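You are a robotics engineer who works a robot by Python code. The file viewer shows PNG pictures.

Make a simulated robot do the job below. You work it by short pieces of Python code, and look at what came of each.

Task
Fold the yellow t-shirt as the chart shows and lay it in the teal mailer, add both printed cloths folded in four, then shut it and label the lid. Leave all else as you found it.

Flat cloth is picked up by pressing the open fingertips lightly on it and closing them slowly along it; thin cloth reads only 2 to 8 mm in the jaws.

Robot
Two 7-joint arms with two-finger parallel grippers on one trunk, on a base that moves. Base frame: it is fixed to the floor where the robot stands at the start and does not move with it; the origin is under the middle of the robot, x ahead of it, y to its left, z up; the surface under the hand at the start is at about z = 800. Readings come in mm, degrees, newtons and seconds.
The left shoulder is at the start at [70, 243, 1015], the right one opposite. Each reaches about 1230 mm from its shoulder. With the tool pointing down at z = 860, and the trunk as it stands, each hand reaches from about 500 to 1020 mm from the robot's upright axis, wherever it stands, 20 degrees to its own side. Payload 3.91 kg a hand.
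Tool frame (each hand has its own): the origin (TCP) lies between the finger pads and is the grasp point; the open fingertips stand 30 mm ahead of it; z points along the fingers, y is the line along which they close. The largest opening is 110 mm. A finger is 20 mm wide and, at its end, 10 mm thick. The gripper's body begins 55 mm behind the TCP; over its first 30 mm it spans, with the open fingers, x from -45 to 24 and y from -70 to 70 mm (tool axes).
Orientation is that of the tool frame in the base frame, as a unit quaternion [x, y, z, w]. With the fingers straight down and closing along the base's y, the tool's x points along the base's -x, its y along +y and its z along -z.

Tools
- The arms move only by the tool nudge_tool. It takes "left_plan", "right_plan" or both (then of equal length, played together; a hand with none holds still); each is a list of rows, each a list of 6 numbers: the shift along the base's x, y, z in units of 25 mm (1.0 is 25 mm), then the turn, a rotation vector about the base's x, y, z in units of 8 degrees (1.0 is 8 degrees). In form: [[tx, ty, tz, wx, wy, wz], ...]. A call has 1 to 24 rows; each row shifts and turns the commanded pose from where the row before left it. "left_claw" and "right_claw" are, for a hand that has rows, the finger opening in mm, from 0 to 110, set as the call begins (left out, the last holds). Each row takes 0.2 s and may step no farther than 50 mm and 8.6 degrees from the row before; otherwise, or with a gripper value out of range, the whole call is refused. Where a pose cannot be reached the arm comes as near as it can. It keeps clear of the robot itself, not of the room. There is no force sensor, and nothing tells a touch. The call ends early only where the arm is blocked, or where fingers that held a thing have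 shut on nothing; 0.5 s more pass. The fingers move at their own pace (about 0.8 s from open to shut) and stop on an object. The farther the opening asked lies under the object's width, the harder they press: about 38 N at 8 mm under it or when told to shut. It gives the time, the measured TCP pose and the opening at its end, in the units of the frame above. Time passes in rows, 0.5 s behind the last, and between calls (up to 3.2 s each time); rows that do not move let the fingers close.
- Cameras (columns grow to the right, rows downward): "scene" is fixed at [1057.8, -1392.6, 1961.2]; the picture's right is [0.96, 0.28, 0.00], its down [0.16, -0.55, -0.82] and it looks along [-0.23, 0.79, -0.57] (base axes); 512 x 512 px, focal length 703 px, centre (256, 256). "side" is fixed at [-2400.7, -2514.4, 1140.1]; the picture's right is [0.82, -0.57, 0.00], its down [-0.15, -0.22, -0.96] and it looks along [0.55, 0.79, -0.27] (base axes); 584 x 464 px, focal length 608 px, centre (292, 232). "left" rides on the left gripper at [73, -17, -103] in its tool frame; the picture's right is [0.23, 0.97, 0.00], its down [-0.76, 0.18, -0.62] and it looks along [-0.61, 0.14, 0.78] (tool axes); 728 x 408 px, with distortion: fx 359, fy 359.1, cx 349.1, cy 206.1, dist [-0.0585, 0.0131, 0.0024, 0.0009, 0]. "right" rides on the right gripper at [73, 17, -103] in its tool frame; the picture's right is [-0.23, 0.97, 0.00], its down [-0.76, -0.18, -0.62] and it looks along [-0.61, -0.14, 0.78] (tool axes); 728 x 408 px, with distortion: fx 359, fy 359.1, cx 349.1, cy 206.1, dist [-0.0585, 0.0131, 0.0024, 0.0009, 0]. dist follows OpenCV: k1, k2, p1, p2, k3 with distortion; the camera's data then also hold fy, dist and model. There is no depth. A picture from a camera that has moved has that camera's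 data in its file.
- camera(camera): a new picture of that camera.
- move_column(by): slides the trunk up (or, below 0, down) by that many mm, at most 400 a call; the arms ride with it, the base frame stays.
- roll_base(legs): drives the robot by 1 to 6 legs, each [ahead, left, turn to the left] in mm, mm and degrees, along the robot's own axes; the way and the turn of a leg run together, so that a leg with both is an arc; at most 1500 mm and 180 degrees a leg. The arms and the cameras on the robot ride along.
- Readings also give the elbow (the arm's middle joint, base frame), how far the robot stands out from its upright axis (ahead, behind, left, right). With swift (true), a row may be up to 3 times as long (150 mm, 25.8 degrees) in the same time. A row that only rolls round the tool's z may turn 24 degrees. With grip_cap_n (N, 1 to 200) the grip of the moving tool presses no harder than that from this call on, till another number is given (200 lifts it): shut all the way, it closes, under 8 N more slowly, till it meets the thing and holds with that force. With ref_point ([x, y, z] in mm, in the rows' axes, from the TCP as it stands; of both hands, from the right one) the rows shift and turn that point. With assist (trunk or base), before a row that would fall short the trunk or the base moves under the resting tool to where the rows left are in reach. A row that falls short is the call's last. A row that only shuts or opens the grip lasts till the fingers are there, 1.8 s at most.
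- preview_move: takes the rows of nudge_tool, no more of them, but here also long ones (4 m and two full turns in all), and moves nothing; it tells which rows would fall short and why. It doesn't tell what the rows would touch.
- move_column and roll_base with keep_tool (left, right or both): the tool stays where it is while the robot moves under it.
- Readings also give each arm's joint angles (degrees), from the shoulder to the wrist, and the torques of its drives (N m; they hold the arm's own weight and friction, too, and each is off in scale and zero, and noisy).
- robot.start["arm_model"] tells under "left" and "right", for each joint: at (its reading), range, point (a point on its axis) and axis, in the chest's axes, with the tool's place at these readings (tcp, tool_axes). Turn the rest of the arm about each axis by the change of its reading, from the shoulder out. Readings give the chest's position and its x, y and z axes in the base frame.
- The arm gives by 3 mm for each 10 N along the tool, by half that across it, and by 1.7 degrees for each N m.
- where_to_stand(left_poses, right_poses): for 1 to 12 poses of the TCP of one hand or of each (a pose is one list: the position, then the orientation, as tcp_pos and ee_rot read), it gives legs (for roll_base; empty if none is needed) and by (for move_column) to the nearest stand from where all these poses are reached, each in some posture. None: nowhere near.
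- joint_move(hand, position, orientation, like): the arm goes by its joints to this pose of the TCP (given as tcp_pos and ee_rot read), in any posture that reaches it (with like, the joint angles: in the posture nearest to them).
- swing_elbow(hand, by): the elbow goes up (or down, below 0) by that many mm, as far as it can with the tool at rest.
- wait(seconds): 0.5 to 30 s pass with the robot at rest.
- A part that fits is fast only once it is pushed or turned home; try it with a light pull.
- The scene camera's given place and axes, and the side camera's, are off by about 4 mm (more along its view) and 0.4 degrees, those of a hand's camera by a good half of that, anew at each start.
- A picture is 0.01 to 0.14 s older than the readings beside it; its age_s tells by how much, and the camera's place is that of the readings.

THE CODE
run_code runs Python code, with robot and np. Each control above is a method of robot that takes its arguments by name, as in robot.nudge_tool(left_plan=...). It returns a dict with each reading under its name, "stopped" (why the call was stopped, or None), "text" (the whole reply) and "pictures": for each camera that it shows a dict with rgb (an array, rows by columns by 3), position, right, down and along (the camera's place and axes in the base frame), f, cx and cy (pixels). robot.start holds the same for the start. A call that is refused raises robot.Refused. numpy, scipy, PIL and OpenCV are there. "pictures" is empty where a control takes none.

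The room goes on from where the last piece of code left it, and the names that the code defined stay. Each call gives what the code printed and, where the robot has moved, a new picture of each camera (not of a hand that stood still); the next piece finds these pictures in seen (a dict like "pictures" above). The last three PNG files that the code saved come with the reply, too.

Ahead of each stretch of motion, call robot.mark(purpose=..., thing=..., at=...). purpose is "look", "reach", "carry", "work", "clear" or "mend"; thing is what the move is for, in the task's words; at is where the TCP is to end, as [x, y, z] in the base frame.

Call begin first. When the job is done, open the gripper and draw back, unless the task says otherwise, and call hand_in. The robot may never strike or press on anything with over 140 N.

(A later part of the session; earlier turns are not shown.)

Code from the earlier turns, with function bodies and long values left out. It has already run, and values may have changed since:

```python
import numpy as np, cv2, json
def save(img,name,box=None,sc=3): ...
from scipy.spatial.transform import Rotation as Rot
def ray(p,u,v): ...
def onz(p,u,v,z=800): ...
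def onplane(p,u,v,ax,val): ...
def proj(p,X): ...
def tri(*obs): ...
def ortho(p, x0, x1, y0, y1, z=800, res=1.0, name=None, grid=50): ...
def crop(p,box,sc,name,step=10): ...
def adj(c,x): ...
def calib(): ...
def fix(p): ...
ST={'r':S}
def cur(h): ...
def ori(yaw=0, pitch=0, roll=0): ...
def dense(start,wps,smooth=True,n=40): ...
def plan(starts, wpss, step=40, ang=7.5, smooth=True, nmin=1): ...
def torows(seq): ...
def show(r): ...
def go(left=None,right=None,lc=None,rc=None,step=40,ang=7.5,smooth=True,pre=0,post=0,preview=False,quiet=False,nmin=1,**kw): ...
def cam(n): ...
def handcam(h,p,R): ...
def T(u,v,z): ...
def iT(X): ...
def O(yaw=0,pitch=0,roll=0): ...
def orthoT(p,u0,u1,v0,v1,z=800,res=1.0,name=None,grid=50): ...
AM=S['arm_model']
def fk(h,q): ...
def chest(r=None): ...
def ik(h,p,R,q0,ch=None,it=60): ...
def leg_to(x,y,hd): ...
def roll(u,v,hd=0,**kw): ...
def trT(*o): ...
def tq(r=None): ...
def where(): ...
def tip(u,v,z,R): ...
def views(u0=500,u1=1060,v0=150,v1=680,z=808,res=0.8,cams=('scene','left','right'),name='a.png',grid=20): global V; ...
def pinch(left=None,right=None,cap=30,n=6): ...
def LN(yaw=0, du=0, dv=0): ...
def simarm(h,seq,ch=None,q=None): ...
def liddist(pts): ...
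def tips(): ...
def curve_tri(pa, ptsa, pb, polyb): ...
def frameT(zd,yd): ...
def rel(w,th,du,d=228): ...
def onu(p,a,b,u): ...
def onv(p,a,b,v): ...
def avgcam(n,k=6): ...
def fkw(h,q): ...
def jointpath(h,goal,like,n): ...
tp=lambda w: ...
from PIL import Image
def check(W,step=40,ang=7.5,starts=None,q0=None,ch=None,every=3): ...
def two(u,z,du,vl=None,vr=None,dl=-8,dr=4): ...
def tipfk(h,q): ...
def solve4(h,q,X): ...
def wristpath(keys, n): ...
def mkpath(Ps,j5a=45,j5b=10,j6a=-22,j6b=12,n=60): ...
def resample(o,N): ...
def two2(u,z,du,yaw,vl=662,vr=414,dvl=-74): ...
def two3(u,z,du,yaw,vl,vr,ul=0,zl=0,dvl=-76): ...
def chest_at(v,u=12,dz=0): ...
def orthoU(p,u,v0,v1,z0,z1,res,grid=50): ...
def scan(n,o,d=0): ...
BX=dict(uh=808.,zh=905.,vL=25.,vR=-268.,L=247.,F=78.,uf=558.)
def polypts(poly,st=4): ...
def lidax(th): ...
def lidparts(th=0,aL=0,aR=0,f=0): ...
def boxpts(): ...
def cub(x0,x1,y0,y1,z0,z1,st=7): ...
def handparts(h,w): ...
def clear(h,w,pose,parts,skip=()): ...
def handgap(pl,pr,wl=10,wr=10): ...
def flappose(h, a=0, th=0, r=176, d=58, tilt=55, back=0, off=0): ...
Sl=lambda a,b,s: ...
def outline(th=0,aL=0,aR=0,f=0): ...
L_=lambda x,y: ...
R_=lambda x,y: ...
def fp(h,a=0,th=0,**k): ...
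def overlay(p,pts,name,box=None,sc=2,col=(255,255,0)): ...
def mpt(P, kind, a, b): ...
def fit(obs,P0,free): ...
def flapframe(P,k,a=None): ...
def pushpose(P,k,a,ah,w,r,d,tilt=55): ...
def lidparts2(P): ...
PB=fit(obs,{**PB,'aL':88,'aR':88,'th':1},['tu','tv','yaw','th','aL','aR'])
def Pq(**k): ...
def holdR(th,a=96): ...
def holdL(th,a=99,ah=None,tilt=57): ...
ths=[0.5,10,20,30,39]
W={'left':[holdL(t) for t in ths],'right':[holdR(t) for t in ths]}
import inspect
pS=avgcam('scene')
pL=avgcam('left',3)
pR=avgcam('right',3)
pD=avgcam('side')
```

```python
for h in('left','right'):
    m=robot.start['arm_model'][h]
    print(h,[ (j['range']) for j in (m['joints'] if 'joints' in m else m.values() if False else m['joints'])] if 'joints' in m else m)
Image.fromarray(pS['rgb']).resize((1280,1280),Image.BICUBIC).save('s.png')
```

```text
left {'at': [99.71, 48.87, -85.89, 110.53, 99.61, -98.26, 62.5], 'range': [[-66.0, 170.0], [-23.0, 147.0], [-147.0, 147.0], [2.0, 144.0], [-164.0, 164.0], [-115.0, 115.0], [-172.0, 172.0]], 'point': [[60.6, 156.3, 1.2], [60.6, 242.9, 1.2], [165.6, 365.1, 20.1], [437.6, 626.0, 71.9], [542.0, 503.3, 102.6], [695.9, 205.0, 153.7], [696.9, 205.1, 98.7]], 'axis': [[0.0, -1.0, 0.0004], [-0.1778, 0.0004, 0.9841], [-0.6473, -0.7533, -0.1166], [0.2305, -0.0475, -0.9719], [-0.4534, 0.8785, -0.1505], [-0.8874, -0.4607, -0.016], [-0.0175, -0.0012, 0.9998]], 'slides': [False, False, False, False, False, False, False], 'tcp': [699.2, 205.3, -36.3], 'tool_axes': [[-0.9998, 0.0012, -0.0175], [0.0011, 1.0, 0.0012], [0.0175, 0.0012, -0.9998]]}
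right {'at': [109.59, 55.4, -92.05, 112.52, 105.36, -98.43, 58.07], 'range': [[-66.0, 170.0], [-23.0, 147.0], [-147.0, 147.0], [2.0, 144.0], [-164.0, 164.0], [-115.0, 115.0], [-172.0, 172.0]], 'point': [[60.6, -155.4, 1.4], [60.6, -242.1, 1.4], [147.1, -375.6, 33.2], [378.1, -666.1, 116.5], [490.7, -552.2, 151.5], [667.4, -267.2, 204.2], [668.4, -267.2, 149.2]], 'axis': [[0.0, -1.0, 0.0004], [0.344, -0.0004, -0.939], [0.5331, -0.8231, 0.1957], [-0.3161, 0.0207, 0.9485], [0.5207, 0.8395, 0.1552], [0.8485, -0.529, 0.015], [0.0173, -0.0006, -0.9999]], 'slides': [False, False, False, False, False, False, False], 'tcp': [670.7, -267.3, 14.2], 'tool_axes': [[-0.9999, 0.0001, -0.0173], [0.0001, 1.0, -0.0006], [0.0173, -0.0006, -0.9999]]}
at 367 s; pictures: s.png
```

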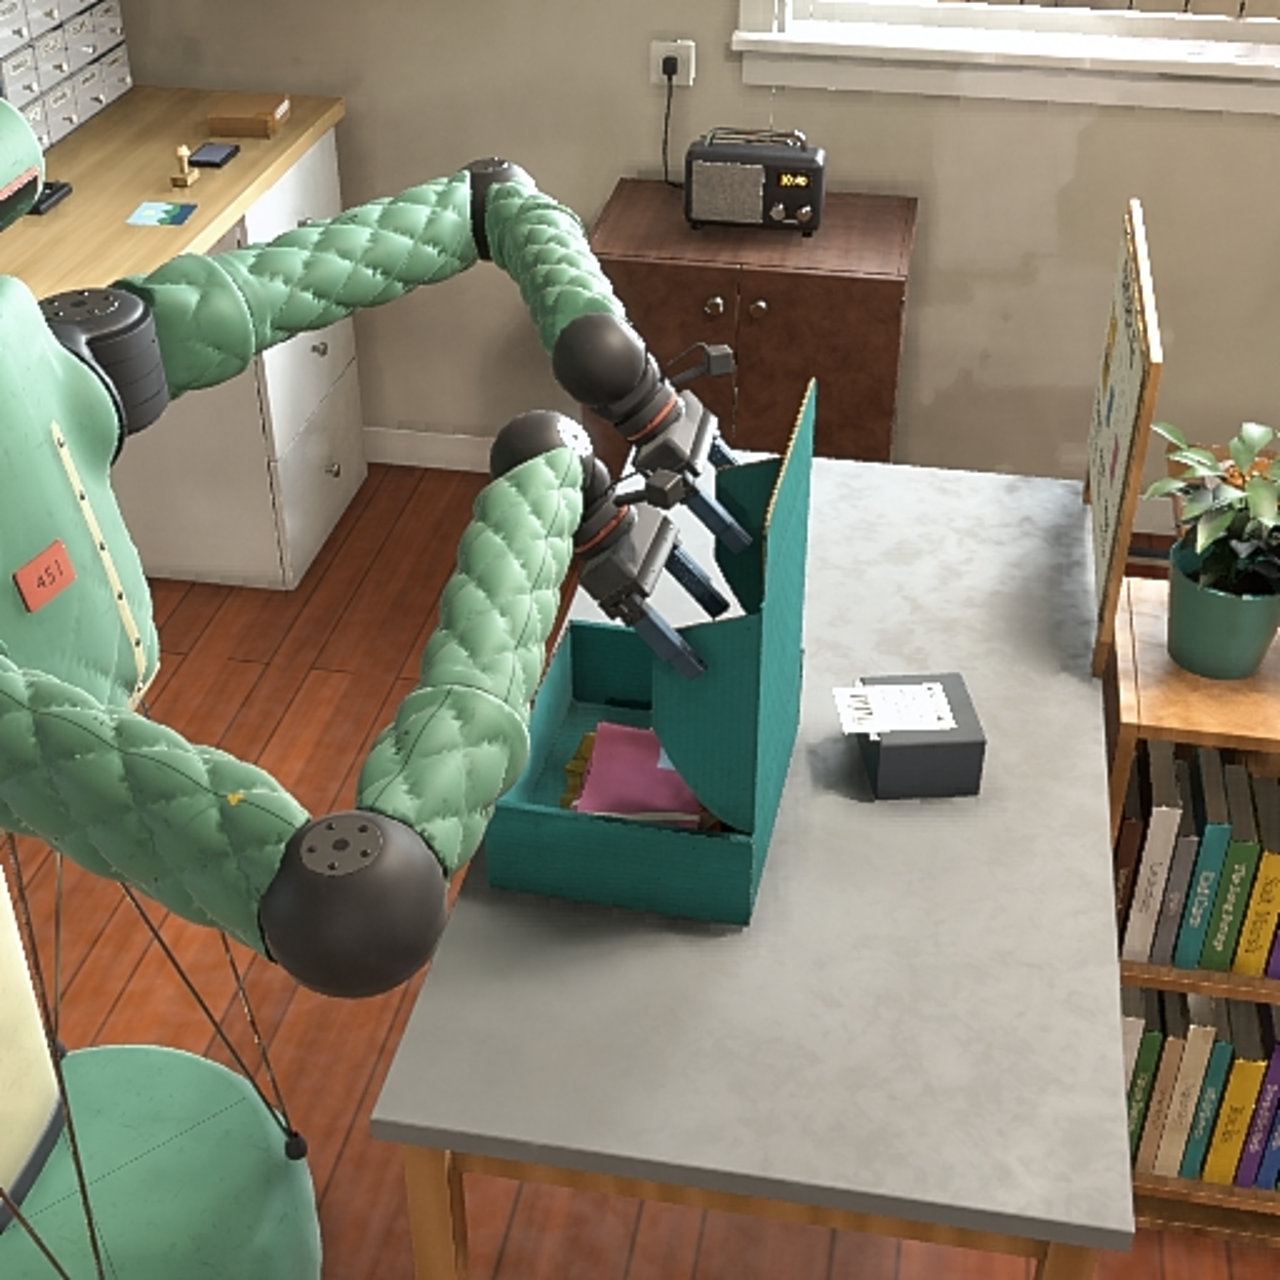

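```python
def keepq(h,ch1,n=10):
    c0,M=chest();q=np.array(ST['r'][h+'_joint angles']);p,R=cur(h)
    for s in np.linspace(0,1,n+1)[1:]:
        q,e,_=ik(h,p,R,q,(c0+(ch1[0]-c0)*s,M))
    return q
ths=[0.5,10,20,30,39]
for name,ch in(('up150',chest_at(-260,12,150)),('back100',chest_at(-260,-90,0)),('back+up',chest_at(-260,-90,100)),('down200',chest_at(-260,12,-200))):
    print('==',name)
    q0={h:keepq(h,ch) for h in('left','right')}
    check({'left':[holdL(t) for t in ths],'right':[holdR(t) for t in ths]},step=25,ang=5,q0=q0,ch=ch,every=100)
print({k:v for k,v in ST['r'].items() if 'stand' in k or 'out' in k})
```

```text
== up150
left 13 maxerr 25.68 min lid 180
   0 [  81.   60.  -93.  127. -142.   71.   78.] elb [ 390.  435. 1298.] wr [ 608.  -12. 1243.]
   12 [ -12.   26.   -3.  137. -164.   50.   -2.] elb [ 26. 226. 864.] wr [ 445.   56. 1078.]
right 13 maxerr 0.19 min lid 199
   0 [  80.   27.  -92.  118. -144.   92.   95.] elb [ 573. -716. 1263.] wr [ 600. -216. 1242.]
   12 [ 100.    7. -139.  129. -164.  107.  149.] elb [ 621. -544. 1412.] wr [ 427. -238. 1066.]
== back100
left 13 maxerr 12.24 min lid 180
   0 [  92.   54.  -87.  115. -126.   73.   65.] elb [ 332.  404. 1208.] wr [ 609.  -12. 1243.]
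   12 [  52.   69.  -63.  134. -164.   52.   56.] elb [ 177.  479. 1068.] wr [ 445.   56. 1078.]
right 13 maxerr 0.16 min lid 199
   0 [  89.   26.  -84.  107. -132.   90.   82.] elb [ 485. -701. 1194.] wr [ 601. -216. 1242.]
   12 [ 101.   24. -118.  127. -164.   98.  123.] elb [ 484. -687. 1281.] wr [ 427. -238. 1066.]
== back+up
left 13 maxerr 13.97 min lid 180
   0 [  85.   54.  -90.  115. -134.   68.   70.] elb [ 331.  404. 1268.] wr [ 608.  -12. 1243.]
   12 [   7.   40.  -16.  129. -164.   52.   15.] elb [ 73. 329. 884.] wr [ 445.   56. 1078.]
right 13 maxerr 0.18 min lid 199
   0 [  84.   26.  -88.  107. -139.   86.   86.] elb [ 481. -703. 1243.] wr [ 600. -216. 1242.]
   12 [ 104.   13. -134.  123. -164.   95.  140.] elb [ 504. -600. 1403.] wr [ 427. -238. 1066.]
== down200
left 13 maxerr 27.15 min lid 180
   0 [ 106.   57.  -78.  121. -109.   88.   64.] elb [ 403.  418. 1091.] wr [ 609.  -12. 1243.]
   12 [  94.   78.  -80.  144. -142.   61.   56.] elb [ 239.  508. 1011.] wr [ 464.   66. 1082.]
right 13 maxerr 0.0 min lid 199
   0 [ 101.   25.  -73.  113. -117.  104.   83.] elb [ 578. -696. 1102.] wr [ 601. -216. 1242.]
   12 [ 100.   27.  -89.  139. -151.  114.  105.] elb [ 572. -717. 1085.] wr [ 427. -238. 1066.]
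{"left joints allow a turn about the tool's z of": [260.0, -140.0], "right joints allow a turn about the tool's z of": [100.0, -300.0], 'stands out': [750.0, 270.0, 780.0, 530.0]}
at 367 s; pictures: none, as the robot has not moved
```

```python
def pushpose2(P,k,a,ah,w,r,d,tilt=55,rollz=0):
    O_,er,ed,nn=flapframe(P,k,a);C=O_+r*er+d*ed-1.5*nn
    _,_,edh,nh=flapframe(P,k,ah);t=np.radians(tilt);z=-edh*np.cos(t)-er*np.sin(t);x=-edh*np.sin(t)+er*np.cos(t)
    y=np.cross(z,x);Rr=Rot.from_rotvec(z*np.radians(rollz));y=Rr.apply(y);nh=Rr.apply(nh)
    return tip(*(C+nh*w/2),frameT(z,y))
def track(h,wps,q=None,ch=None,start=None,step=25,ang=5):
    seq=plan({h:start or cur(h)},{h:wps},step,ang)[h];o=simarm(h,seq,ch=ch,q=q)
    rg=np.array(AM[h]['range']);Q=np.array([x[0] for x in o]);mar=np.minimum(Q-rg[:,0],rg[:,1]-Q).min(0)
    return max(x[1] for x in o),mar,o[-1][0],seq
P39=Pq(th=40,aL=99,aR=96);parts=lidparts2(P39)
out=[]
for w in(36,88):
  for ah in(68,55,45,35):
    for tilt in(57,70,85):
      for r_,d_ in((181,56),(150,60)):
        wps=[pushpose2(Pq(th=t),'L',99,92+(ah-92)*s,w,181+(r_-181)*s,56+(d_-56)*s,57+(tilt-57)*s) for t,s in((0.5,0),(10,.3),(20,.6),(30,.85),(40,1))]
        e,mar,q,seq=track('left',wps)
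        print(w,ah,tilt,r_,'err',round(e,1),'mar',mar.round(0),'q',q.round(0),clear('left',w,wps[-1],parts,skip=('L',)))
```

```text
36 68 57 181 err 33.7 mar [ 76.  70.  55.   0.   0.  34. 101.] q [  39.   76.  -56.  144. -164.   55.   61.] {'body': 39, 'fing': 44}
36 68 57 150 err 32.9 mar [ 76.  72.  55.   1.   0.  34. 101.] q [  24.   70.  -42.  143. -164.   54.   54.] {'body': 22, 'fing': 48}
36 68 70 181 err 10.9 mar [ 76.  72.  54.   0.   5.  34. 101.] q [  81.   75.  -93.  144. -159.   63.   62.] {'body': 5, 'fing': 43}
36 68 70 150 err 0.1 mar [ 76.  73.  52.   2.   2.  34. 101.] q [  79.   74.  -95.  142. -162.   61.   63.] {'body': 7, 'fing': 47}
36 68 85 181 err 0.1 mar [ 76.  76.  54.   2.  26.  34. 101.] q [  87.   71.  -93.  142. -138.   73.   56.] {'body': 1, 'fing': 43}
36 68 85 150 err 0.1 mar [ 76.  78.  53.   4.  23.  34. 101.] q [  85.   69.  -94.  140. -141.   71.   56.] {'body': 1, 'fing': 47}
36 55 57 181 err 16.3 mar [ 76.  67.  55.   0.   0.  34. 101.] q [  48.   80.  -65.  144. -164.   45.   50.] {'body': 34, 'fing': 43}
36 55 57 150 err 11.4 mar [ 76.  69.  54.   3.   0.  34. 101.] q [  25.   74.  -42.  141. -164.   44.   41.] {'body': 24, 'fing': 47}
36 55 70 181 err 3.3 mar [ 76.  70.  53.   0.   9.  34. 101.] q [  82.   77.  -94.  144. -155.   56.   47.] {'body': 4, 'fing': 42}
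36 55 70 150 err 0.1 mar [ 76.  71.  52.   2.   6.  34. 101.] q [  80.   76.  -95.  142. -158.   55.   48.] {'body': 7, 'fing': 46}
36 55 85 181 err 0.1 mar [ 76.  76.  54.   2.  27.  34. 101.] q [  87.   71.  -93.  142. -137.   71.   42.] {'body': 1, 'fing': 41}
36 55 85 150 err 0.1 mar [ 76.  77.  52.   4.  24.  34. 101.] q [  85.   70.  -95.  140. -140.   70.   43.] {'body': 1, 'fing': 45}
36 45 57 181 err 3.3 mar [ 76.  64.  54.   1.   0.  34. 101.] q [  68.   83.  -85.  143. -164.   37.   41.] {'body': 31, 'fing': 43}
36 45 57 150 err 5.4 mar [ 76.  67.  53.   4.   0.  34. 101.] q [  51.   80.  -69.  140. -164.   37.   38.] {'body': 27, 'fing': 47}
36 45 70 181 err 0.1 mar [ 76.  68.  53.   0.  14.  34. 101.] q [  83.   79.  -94.  144. -150.   53.   34.] {'body': 6, 'fing': 42}
36 45 70 150 err 0.1 mar [ 76.  70.  52.   3.  10.  34. 101.] q [  80.   77.  -95.  141. -154.   51.   35.] {'body': 9, 'fing': 46}
36 45 85 181 err 0.2 mar [ 76.  75.  53.   2.  28.  34. 101.] q [  88.   72.  -94.  142. -136.   70.   32.] {'body': 1, 'fing': 40}
36 45 85 150 err 0.3 mar [ 76.  76.  52.   4.  24.  34. 101.] q [  86.   71.  -95.  140. -140.   69.   32.] {'body': 1, 'fing': 44}
36 35 57 181 err 0.1 mar [ 76.  63.  53.   3.   9.  34. 101.] q [  79.   84.  -94.  141. -155.   32.   25.] {'body': 30, 'fing': 43}
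36 35 57 150 err 0.1 mar [ 76.  65.  52.   6.   4.  34. 101.] q [  77.   82.  -95.  138. -160.   30.   27.] {'body': 29, 'fing': 47}
36 35 70 181 err 0.1 mar [ 76.  67.  53.   1.  20.  34. 101.] q [  84.   80.  -94.  143. -144.   50.   20.] {'body': 9, 'fing': 42}
36 35 70 150 err 0.1 mar [ 76.  69.  52.   4.  16.  34. 101.] q [  82.   78.  -95.  140. -148.   48.   22.] {'body': 13, 'fing': 46}
36 35 85 181 err 0.3 mar [ 76.  74.  53.   2.  29.  34. 101.] q [  88.   73.  -94.  142. -135.   69.   21.] {'body': 2, 'fing': 39}
36 35 85 150 err 0.2 mar [ 76.  76.  51.   4.  25.  34. 101.] q [  86.   71.  -96.  140. -139.   68.   22.] {'body': 2, 'fing': 43}
88 68 57 181 err 44.6 mar [ 76.  73.  55.   0.   0.  33. 101.] q [  40.   73.  -58.  144. -164.   59.   61.] {'body': 45, 'fing': 44}
88 68 57 150 err 37.3 mar [ 76.  75.  55.   0.   0.  33. 101.] q [  22.   66.  -41.  144. -164.   58.   51.] {'body': 22, 'fing': 48}
88 68 70 181 err 22.5 mar [ 76.  75.  53.   0.   3.  33. 101.] q [  81.   72.  -94.  144. -161.   66.   65.] {'body': 13, 'fing': 43}
88 68 70 150 err 0.5 mar [ 76.  76.  52.   1.   0.  33. 101.] q [  78.   71.  -95.  143. -164.   65.   65.] {'body': 16, 'fing': 47}
88 68 85 181 err 0.1 mar [ 76.  79.  54.   1.  24.  33. 101.] q [  87.   68.  -93.  143. -140.   76.   59.] {'body': 1, 'fing': 43}
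88 68 85 150 err 0.1 mar [ 76.  80.  52.   3.  21.  33. 101.] q [  85.   67.  -95.  141. -143.   74.   59.] {'body': 1, 'fing': 47}
88 55 57 181 err 22.9 mar [ 76.  69.  55.   0.   0.  33. 101.] q [  37.   76.  -55.  144. -164.   49.   48.] {'body': 47, 'fing': 43}
88 55 57 150 err 9.9 mar [ 76.  72.  53.   1.   0.  33. 101.] q [  14.   66.  -31.  142. -164.   49.   32.] {'body': 24, 'fing': 47}
88 55 70 181 err 20.1 mar [ 76.  72.  52.   0.   6.  33. 101.] q [  81.   75.  -95.  144. -158.   60.   50.] {'body': 18, 'fing': 42}
88 55 70 150 err 0.1 mar [ 76.  74.  51.   1.   3.  33. 101.] q [  79.   73.  -96.  143. -161.   58.   51.] {'body': 21, 'fing': 46}
88 55 85 181 err 0.1 mar [ 76.  78.  53.   0.  24.  33. 101.] q [  87.   69.  -94.  144. -140.   74.   46.] {'body': 1, 'fing': 41}
88 55 85 150 err 0.1 mar [ 76.  79.  51.   3.  21.  33. 101.] q [  85.   68.  -96.  141. -143.   72.   46.] {'body': 1, 'fing': 45}
88 45 57 181 err 8.0 mar [ 76.  66.  53.   0.   0.  33. 101.] q [  53.   81.  -71.  144. -164.   41.   40.] {'body': 49, 'fing': 43}
88 45 57 150 err 6.5 mar [ 76.  69.  53.   2.   0.  33. 101.] q [  35.   77.  -54.  141. -164.   40.   34.] {'body': 27, 'fing': 45}
88 45 70 181 err 14.8 mar [ 76.  70.  52.   0.  10.  33. 101.] q [  81.   77.  -95.  144. -154.   55.   37.] {'body': 24, 'fing': 42}
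88 45 70 150 err 0.1 mar [ 76.  72.  51.   1.   7.  33. 101.] q [  79.   75.  -96.  143. -157.   54.   39.] {'body': 20, 'fing': 46}
88 45 85 181 err 1.5 mar [ 76.  77.  52.   0.  25.  33. 101.] q [  87.   70.  -95.  144. -139.   72.   35.] {'body': 3, 'fing': 40}
88 45 85 150 err 0.1 mar [ 76.  78.  50.   2.  22.  33. 101.] q [  85.   69.  -97.  142. -142.   70.   36.] {'body': 2, 'fing': 44}
88 35 57 181 err 0.1 mar [ 76.  64.  52.   1.   3.  33. 101.] q [  78.   83.  -95.  143. -161.   33.   29.] {'body': 51, 'fing': 43}
88 35 57 150 err 0.8 mar [ 76.  66.  52.   4.   0.  33. 101.] q [  71.   81.  -91.  140. -164.   33.   30.] {'body': 29, 'fing': 38}
88 35 70 181 err 6.8 mar [ 76.  68.  52.   0.  16.  33. 101.] q [  82.   79.  -95.  144. -148.   51.   24.] {'body': 30, 'fing': 42}
88 35 70 150 err 0.1 mar [ 76.  70.  50.   2.  12.  33. 101.] q [  80.   77.  -97.  142. -152.   50.   25.] {'body': 20, 'fing': 42}
88 35 85 181 err 2.5 mar [ 76.  76.  51.   0.  26.  33. 101.] q [  87.   71.  -96.  144. -138.   71.   24.] {'body': 9, 'fing': 39}
88 35 85 150 err 0.2 mar [ 76.  77.  50.   2.  22.  33. 101.] q [  85.   70.  -97.  142. -142.   69.   25.] {'body': 7, 'fing': 43}
at 367 s; pictures: none, as the robot has not moved
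```

```python
def holdL2(th,s,a=99): return pushpose2(Pq(th=th),'L',a,90+(50-90)*s,88,180+(170-180)*s,55+3*s,53+(60-53)*s)
def holdR2(th,a=96,tilt=52): return pushpose2(Pq(th=th),'R',a,a,3,173,66,tilt)
def Rfront(du,yaw=-1.4): # closing along u, camera toward -v, fingers lean du toward +u
    t=np.radians(du);Rz=Rot.from_euler('z',yaw,degrees=True);z=Rz.apply([np.sin(t),0,-np.cos(t)]);x=Rz.apply([0,-1.,0]);return frameT(z,np.cross(z,x))
def frontpose(P,d,du,w,v=-70,gap=0):
    # near finger's tip on the front flap's outer face at distance d from its crease
    C=mpt(P,'F',d,v);Q=dict(P);Q['f']=P['f']+90;nn=mpt(Q,'F',1,v)-mpt(Q,'F',0,v)
    t=np.radians(du);y=Rot.from_euler('z',P['yaw'],degrees=True).apply([np.cos(t),0,np.sin(t)])  # toward the far finger
    k=y@nn   # >0: the pad-side edge touches, <0: the outer edge
    off=5+5*np.clip(-k/0.25,-1,1)
    return tip(*(C-nn*(1.6+gap)+y*(w/2+off)),Rfront(du,P['yaw']))
def reartip(pose,w,P):
    p,R=pose;M=R.as_matrix();c=iT(p+30*M[:,2]);y=iT(p+M[:,1])-iT(p);y=y*np.sign(y[0])
    O_=mpt(P,'T',0,0);er=mpt(P,'T',1,0)-O_;en=mpt({**P,'th':P['th']+90},'T',1,0)-O_
    return [(round(float((c+y*k-O_)@er)),round(float(-(c+y*k-O_)@en-1.6),1)) for k in(w/2,w/2+10)]
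for th,f,du in((40,0,0),(40,30,0),(40,60,-5),(40,90,-10),(40,106,-15),(55,106,0),(72,106,17),(76,106,21)):
    P=Pq(th=th,aL=96,aR=96,f=f);po=frontpose(P,55,du,100)
    print(th,f,du,'rear tip (r,gap)',reartip(po,100,P),'contact',mpt(P,'F',55,-70).round(0),'edge',mpt(P,'F',78,-70).round(0),clear('left',100,po,lidparts2(P),skip=('front','lid')),'gap to right',handgap(po,holdR2(40),100,3),'right',clear('right',3,holdR2(40),lidparts2(Pq(th=40,aL=96,aR=96,f=f)),skip=('R',)))
for name,ch in(('-100,-280,0',chest_at(-280,-100,0)),('-100,-280,-100',chest_at(-280,-100,-100)),('-100,-260,0',chest_at(-260,-100,0)),('-120,-310,0',chest_at(-310,-120,0))):
    print('==',name)
    for h,wps in(('left',[holdL2(t,s) for t,s in((0.5,0),(10,.25),(20,.5),(30,.8),(40,1))]),('right',[holdR2(t) for t in(0.5,10,20,30,40)])):
        e,mar,q,seq=track(h,wps,keepq(h,ch),ch);print(h,round(e,1),'mar',mar.round(0),'q',q.round(0))
```

```text
40 0 0 rear tip (r,gap) [(233, 84.3), (227, 91.9)] contact [ 611.  -66. 1136.] edge [ 597.  -66. 1153.] {'body': 70, 'fing': 106} gap to right 150 right {'body': 42, 'fing': 57}
40 30 0 rear tip (r,gap) [(227, 56.6), (220, 64.2)] contact [ 595.  -66. 1113.] edge [ 573.  -65. 1120.] {'body': 80, 'fing': 103} gap to right 132 right {'body': 30, 'fing': 57}
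40 60 -5 rear tip (r,gap) [(207, 22.3), (200, 29.4)] contact [ 593.  -66. 1084.] edge [ 570.  -65. 1080.] {'body': 72, 'fing': 90} gap to right 117 right {'body': 32, 'fing': 57}
40 90 -10 rear tip (r,gap) [(174, 7.7), (166, 14.1)] contact [ 605.  -66. 1058.] edge [ 587.  -66. 1044.] {'body': 44, 'fing': 86} gap to right 111 right {'body': 17, 'fing': 27}
40 106 -15 rear tip (r,gap) [(153, 2.4), (145, 8.2)] contact [ 616.  -66. 1048.] edge [ 603.  -66. 1029.] {'body': 34, 'fing': 83} gap to right 112 right {'body': 32, 'fing': 17}
55 106 0 rear tip (r,gap) [(153, 2.4), (145, 8.2)] contact [585. -65. 994.] edge [577. -65. 972.] {'body': 34, 'fing': 83} gap to right 96 right {'body': 32, 'fing': 17}
72 106 17 rear tip (r,gap) [(153, 2.4), (145, 8.2)] contact [568. -65. 925.] edge [567. -65. 902.] {'body': 34, 'fing': 22} gap to right 25 right {'body': 32, 'fing': 17}
76 106 21 rear tip (r,gap) [(153, 2.4), (145, 8.2)] contact [567. -65. 908.] edge [568. -65. 885.] {'body': 34, 'fing': 5} gap to right 20 right {'body': 32, 'fing': 17}
== -100,-280,0
left 0.1 mar [ 77.  74.  54.  13.   0.  41. 109.] q [  77.   73.  -93.  131. -164.   39.   45.]
right 0.1 mar [65. 40. 22. 20.  0. 17. 41.] q [ 105.   17. -125.  124. -164.   98.  131.]
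== -100,-280,-100
left 0.2 mar [ 71.  73.  59.  11.  17.  35. 113.] q [  85.   74.  -88.  133. -147.   43.   35.]
right 0.2 mar [70. 45. 40. 18.  0. 14. 59.] q [ 100.   25. -107.  126. -164.  101.  113.]
== -100,-260,0
left 0.3 mar [ 77.  76.  54.  12.   0.  40. 107.] q [  76.   71.  -91.  132. -164.   42.   46.]
right 0.2 mar [63. 41. 19. 19.  0. 18. 39.] q [ 107.   18. -128.  125. -164.   97.  133.]
== -120,-310,0
left 0.1 mar [ 77.  73.  55.  16.   3.  43. 112.] q [  77.   74.  -92.  128. -161.   35.   42.]
right 0.2 mar [67. 38. 25. 24.  0. 18. 44.] q [ 103.   15. -122.  120. -164.   97.  128.]
at 367 s; pictures: none, as the robot has not moved
```

```python
ring=lambda u,v,z,r:[(u+r*np.cos(a),v+r*np.sin(a),z) for a in np.linspace(0,2*np.pi,60)]
pD=avgcam('side')
overlay(pD,[ring(-105,-295,0,270),[(-305,v,z) for v in(-40,) for z in range(0,900,30)]],'d.png',(240,60,520,330),3.5)
print(tips(), ST['r']['clock'])
```

```text
left tip [ 758.6  -12.7 1082.3] w 88.6 tq [40.47, -1.24, 23.76, -1.0, -0.69, -0.19, -0.28]
right tip [ 751.3 -225.5 1082.1] w 88.0 tq [45.96, 1.89, 18.79, 1.14, -1.07, -0.19, 0.01]
None 367.2
at 367 s; pictures: d.png
```

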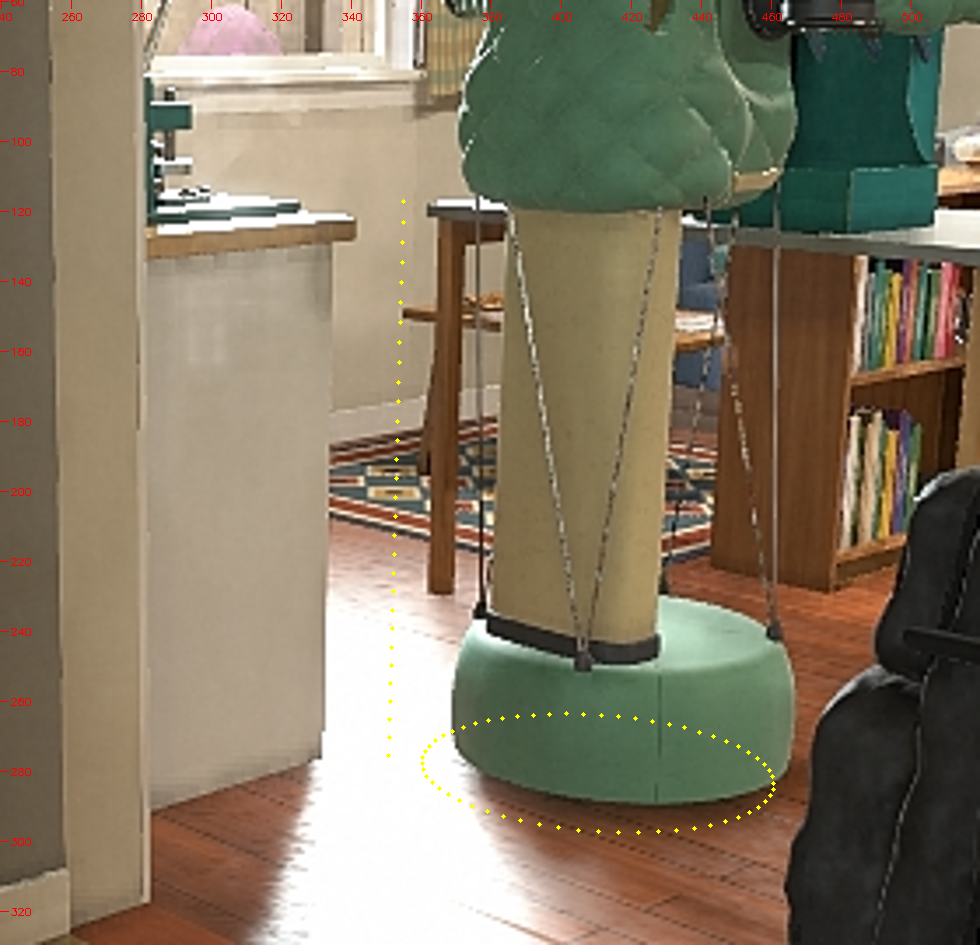

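```python
robot.mark(purpose='work',thing='teal mailer lid (make room for the arms to shut it)',at=[float(x) for x in cur('right')[0]])
r=roll(-105,-295,keep_tool='both');tips()
print(iT(np.array([r['robot x, y, heading'][0],r['robot x, y, heading'][1],0])))
WL=[holdL2(t,s) for t,s in((0.5,0),(10,.25),(20,.5),(30,.8),(40,1))];WR=[holdR2(t) for t in(0.5,10,20,30,40)]
for w in(WL,WR): print([iT(p+30*R.as_matrix()[:,2]).round(0).tolist() for p,R in w])
go(left=WL,right=WR,step=20,ang=4,preview=True);
```

```text
left [737.5, 59.8, 1103.1] [0.929, 0.048, 0.367, -0.016] w 88.6 J [91.0, 56.8, -85.5, 113.8, -125.0, 71.7, 62.1] elb [257.0, 409.0, 1208.0]
right [751.4, -151.9, 1102.5] [0.929, 0.014, 0.37, -0.007] w 88.0 J [89.4, 22.3, -84.0, 104.3, -133.0, 90.9, 83.2] elb [550.0, -655.0, 1198.0]
t 371.5 stopped None base [-70.9, -305.7, 5.4] chest [-59.9, -296.6, 1198.8]
left tip [ 760.2  -16.5 1081.2] w 88.6 tq [47.68, -1.48, 27.54, -1.63, -0.65, -0.26, -0.27]
right tip [ 752.4 -229.8 1080.7] w 88.0 tq [51.35, 1.75, 19.65, 1.93, -0.94, -0.42, 0.02]
[-101.9 -296.8    0. ]
[[752.0, -24.0, 1083.0], [715.0, -22.0, 1067.0], [681.0, -20.0, 1043.0], [653.0, -15.0, 1012.0], [633.0, -11.0, 978.0]]
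[[735.0, -259.0, 1075.0], [707.0, -258.0, 1062.0], [681.0, -258.0, 1043.0], [659.0, -257.0, 1020.0], [641.0, -257.0, 993.0]]
15 rows; every row is in reach
at 372 s; pictures: scene, right, left, side
```

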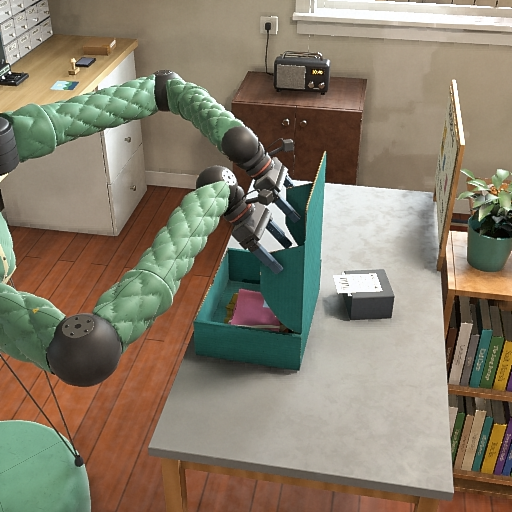

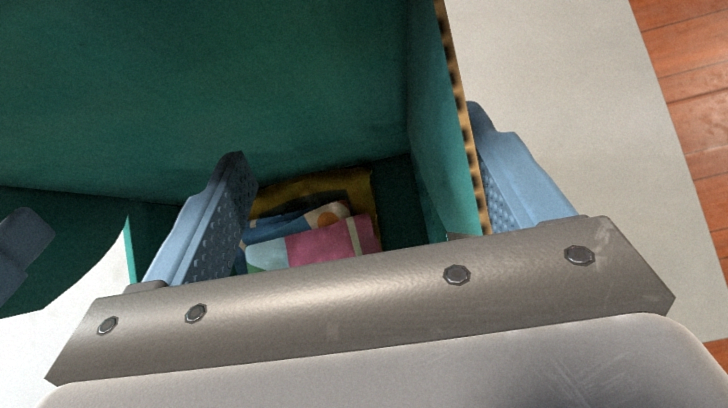

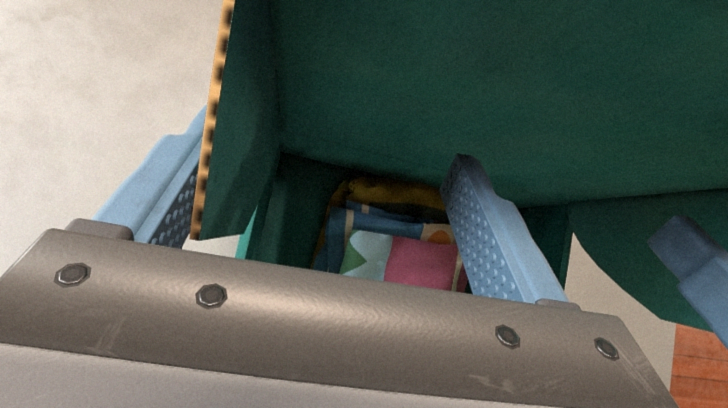

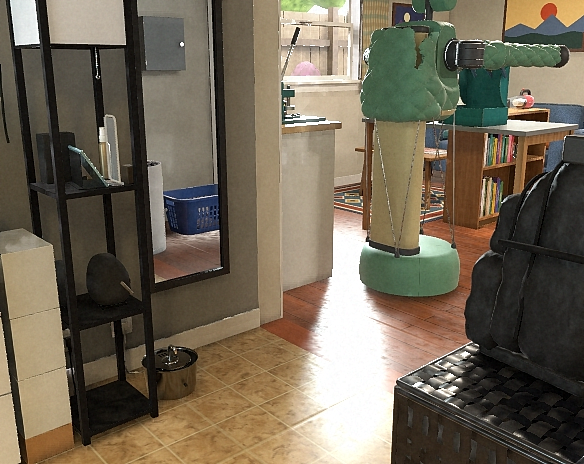

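```python
robot.mark(purpose='reach',thing='side flaps of the teal mailer lid',at=[float(x) for x in WR[0][0]])
r=go(left=WL[:1],right=WR[:1],rc=1.5,nmin=3,post=1);tips()
def modelpts(P):
    o=[]
    for k in 'LR':
        c=[(2,0),(10,35),(45,72),(105,93),(208,93),(240,0)]
        o.append([mpt(P,k,*(np.array(a)+(np.array(b)-np.array(a))*s)) for a,b in zip(c[:-1],c[1:]) for s in(0,.33,.67)])
    o.append([mpt(P,'T',r_,v) for r_ in np.linspace(0,249,9) for v in(BX['vL'],BX['vR'])])
    o.append([mpt(P,'F',d,v) for d in(0,78) for v in np.linspace(BX['vR']+4,BX['vL']-4,9)])
    o.append([mpt(P,'B',(u,v,z),0) for u in(BX['uf'],BX['uh']) for v in(BX['vL']+6,BX['vR']-6) for z in(801,903)])
    return o
pS=avgcam('scene');overlay(pS,modelpts(Pq(aL=99,aR=96)),'s.png',(170,130,350,380),4)
```

```text
4 rows
left [732.0, 52.7, 1106.6] [0.946, 0.037, 0.321, -0.013] w 88.8 J [92.0, 55.8, -85.1, 112.6, -118.5, 74.7, 58.6] elb [265.0, 404.0, 1214.0]
right [739.2, -182.1, 1099.5] [0.943, -0.015, 0.331, 0.004] w 2.4 J [88.8, 24.5, -82.5, 105.9, -128.5, 94.5, 84.8] elb [545.0, -675.0, 1194.0]
t 372.6 stopped None base [-70.8, -305.7, 5.4] chest [-59.7, -297.1, 1198.9]
left tip [ 751.8  -23.3 1082.8] w 88.8 tq [48.63, -1.82, 26.7, -1.24, -0.66, -0.53, -0.22]
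right tip [ 735.2 -259.6 1076.1] w 2.4 tq [49.1, -1.24, 18.47, 2.29, -0.52, -0.74, -0.05]
at 373 s; pictures: scene, right, left, side, s.png
```

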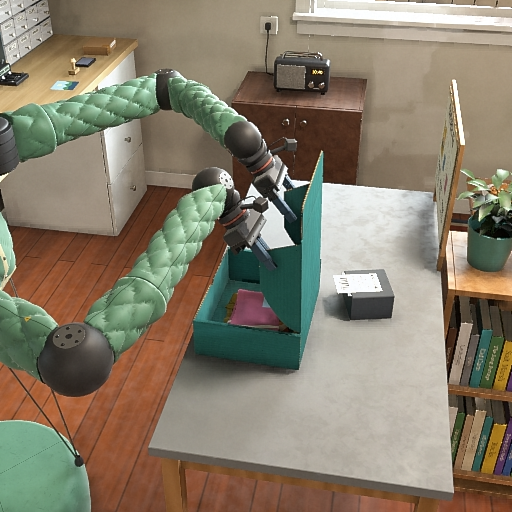

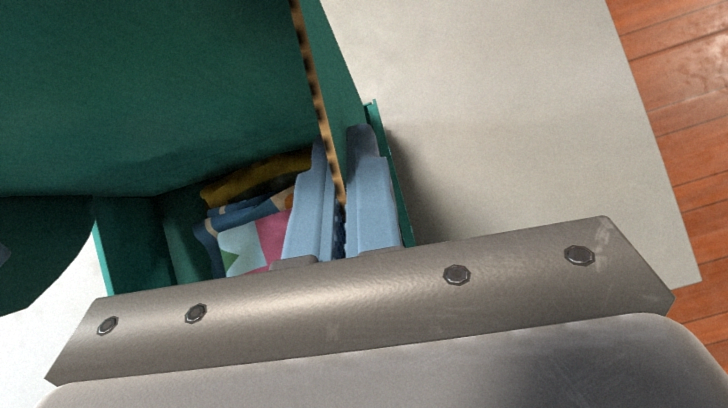

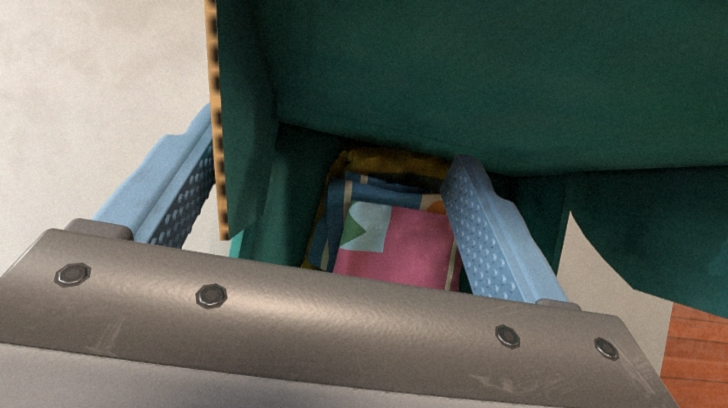

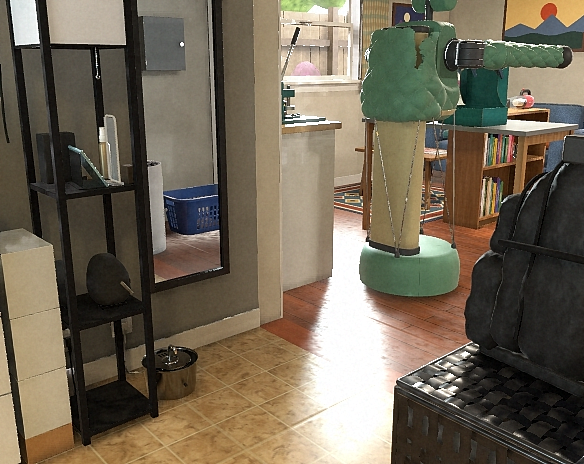

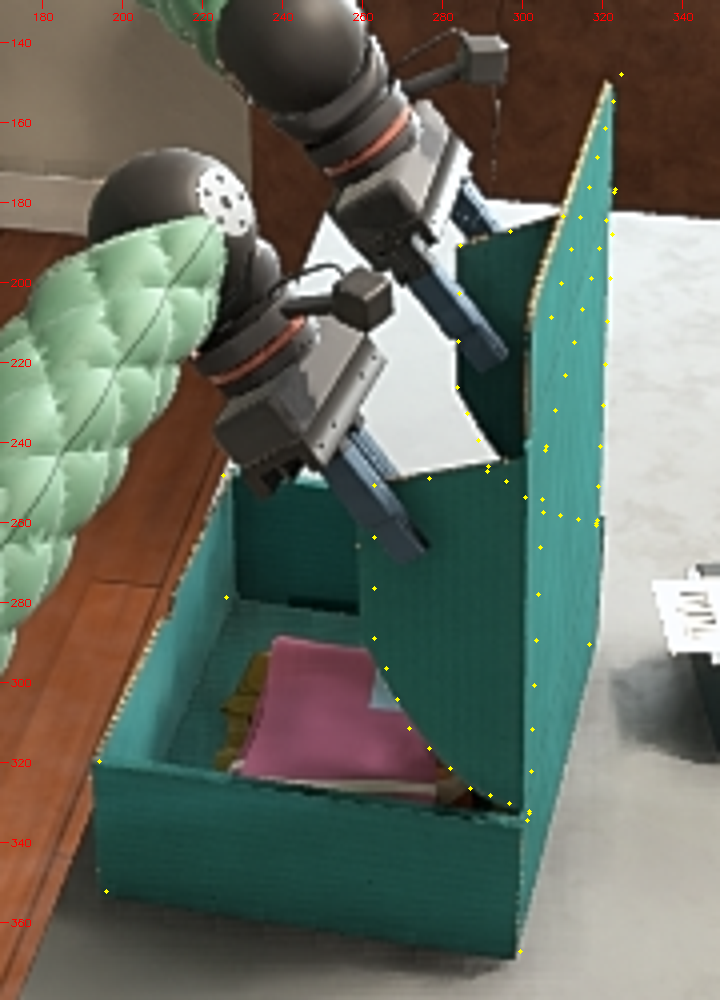

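```python
def hingerot(pose,dth,P=None):
    P=P or PB;A=T(*mpt(P,'T',0,0));B=T(*mpt(P,'T',0,100));ax=(B-A)/np.linalg.norm(B-A);Rr=Rot.from_rotvec(-ax*np.radians(dth))
    return (A+Rr.apply(pose[0]-A),Rr*pose[1])
R0=WR[0];TH0=2.5
sL=lambda t:float(np.interp(t,[2.5,10,20,30,40],[0,.2,.5,.8,1]))
tt=[10,17,25]
robot.mark(purpose='work',thing='shut the teal mailer lid',at=[float(x) for x in hingerot(R0,25-TH0)[0]])
print([iT(p+30*R.as_matrix()[:,2]).round(0).tolist() for p,R in [hingerot(R0,t-TH0) for t in tt]])
r=go(left=[holdL2(t,sL(t)) for t in tt],right=[hingerot(R0,t-TH0) for t in tt],step=20,ang=4);tips()
pS=avgcam('scene');overlay(pS,modelpts(Pq(th=25,aL=99,aR=96)),'s.png',(160,130,340,380),4)
```

```text
[[713.0, -258.0, 1065.0], [694.0, -258.0, 1053.0], [674.0, -257.0, 1037.0]]
9 rows
left [639.7, 56.0, 1045.1] [0.863, -0.19, 0.468, -0.005] w 88.8 J [83.6, 69.6, -87.7, 128.3, -139.6, 50.4, 45.8] elb [147.0, 461.0, 1174.0]
right [670.4, -186.2, 1052.3] [0.86, -0.016, 0.51, -0.011] w 2.2 J [88.3, 25.9, -93.9, 119.9, -154.7, 96.7, 99.9] elb [541.0, -688.0, 1180.0]
t 374.9 stopped None base [-70.8, -305.7, 5.4] chest [-61.7, -296.3, 1196.8]
left tip [ 665.7  -17.6 1028.2] w 88.8 tq [36.12, 1.3, 25.06, 0.24, -0.61, -0.66, -0.29]
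right tip [ 673.9 -256.8 1037.9] w 2.2 tq [44.07, 0.17, 16.61, 3.7, -0.43, -0.79, 0.15]
at 375 s; pictures: scene, right, left, side, s.png
```

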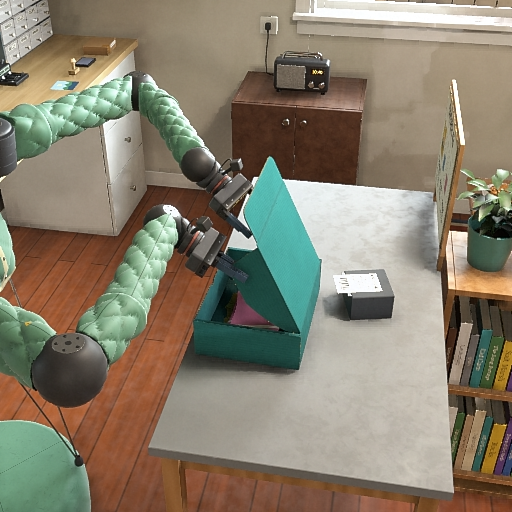

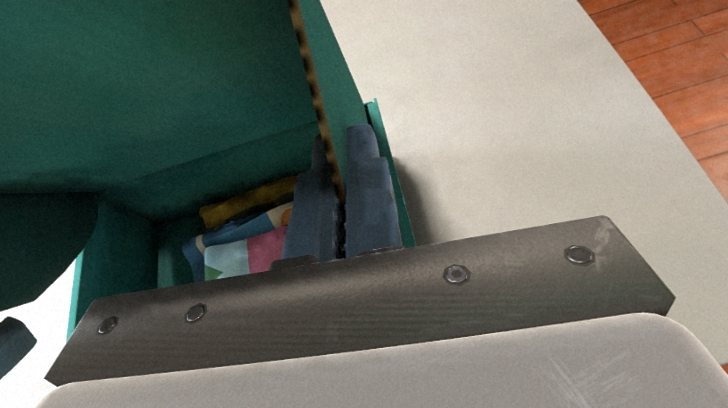

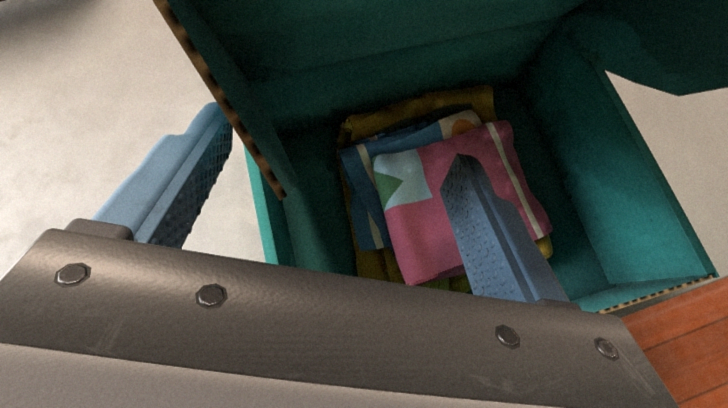

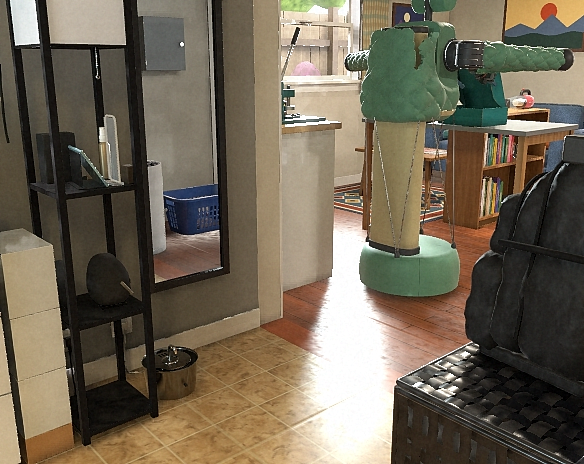

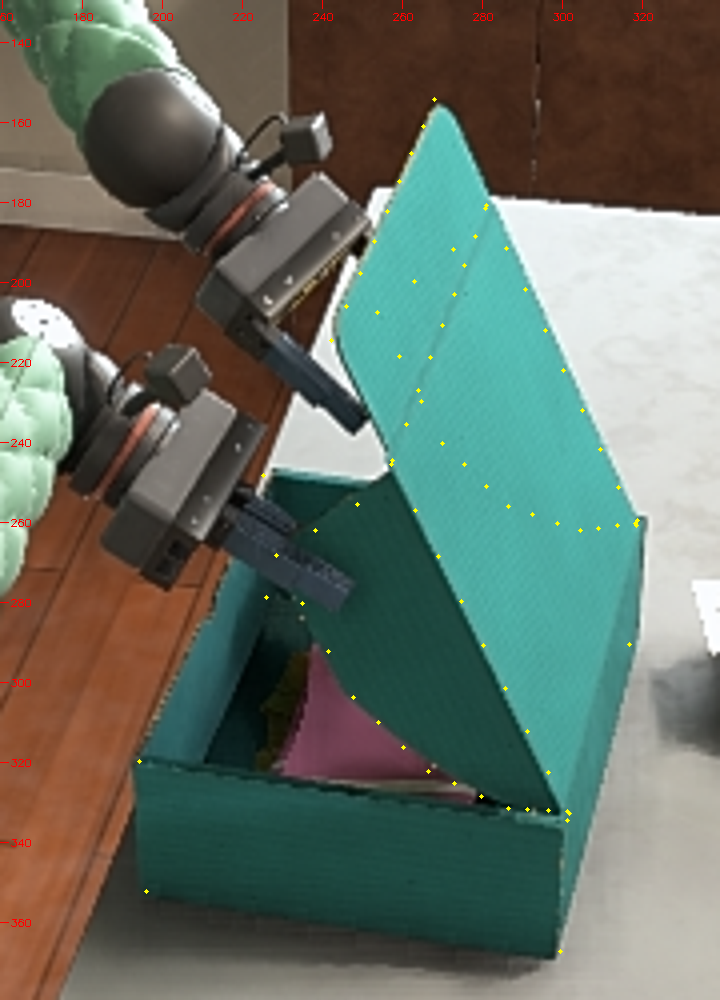

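```python
tt=[31,37,42]
WL2=[holdL2(t,sL(t)) for t in tt];WR2=[hingerot(R0,t-TH0) for t in tt]
P42=Pq(th=42,aL=99,aR=96)
print(clear('left',88,WL2[-1],lidparts2(P42),skip=('L',)),clear('right',3,WR2[-1],lidparts2(P42),skip=('R',)))
pv=go(left=WL2,right=WR2,step=20,ang=4,preview=True)
if 'every row is in reach' in pv['text']:
    robot.mark(purpose='work',thing='shut the teal mailer lid',at=[float(x) for x in WR2[-1][0]])
    r=go(left=WL2,right=WR2,step=20,ang=4);tips()
    pS=avgcam('scene');overlay(pS,modelpts(P42),'s.png',(160,130,340,380),4)
```

```text
{'body': 41, 'fing': 44} {'body': 40, 'fing': 50}
6 rows; every row is in reach
6 rows
left [601.4, 62.0, 984.1] [0.772, -0.309, 0.552, -0.056] w 88.4 J [58.4, 73.9, -73.1, 131.4, -164.6, 38.4, 39.9] elb [86.0, 471.0, 1113.0]
right [634.4, -190.4, 999.5] [0.775, -0.02, 0.631, -0.024] w 2.2 J [104.4, 16.3, -123.8, 123.3, -164.5, 99.4, 129.7] elb [547.0, -606.1, 1312.0]
t 377.0 stopped None base [-70.8, -305.7, 5.4] chest [-62.8, -295.2, 1199.4]
left tip [630.3 -10.5 972.6] w 88.4 tq [29.85, 11.62, 22.95, 2.68, -0.73, -0.48, -0.29]
right tip [ 640.7 -257.3  993.4] w 2.2 tq [40.76, 2.25, 12.96, 2.59, -0.36, -0.49, 0.23]
at 377 s; pictures: scene, right, left, side, s.png
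```

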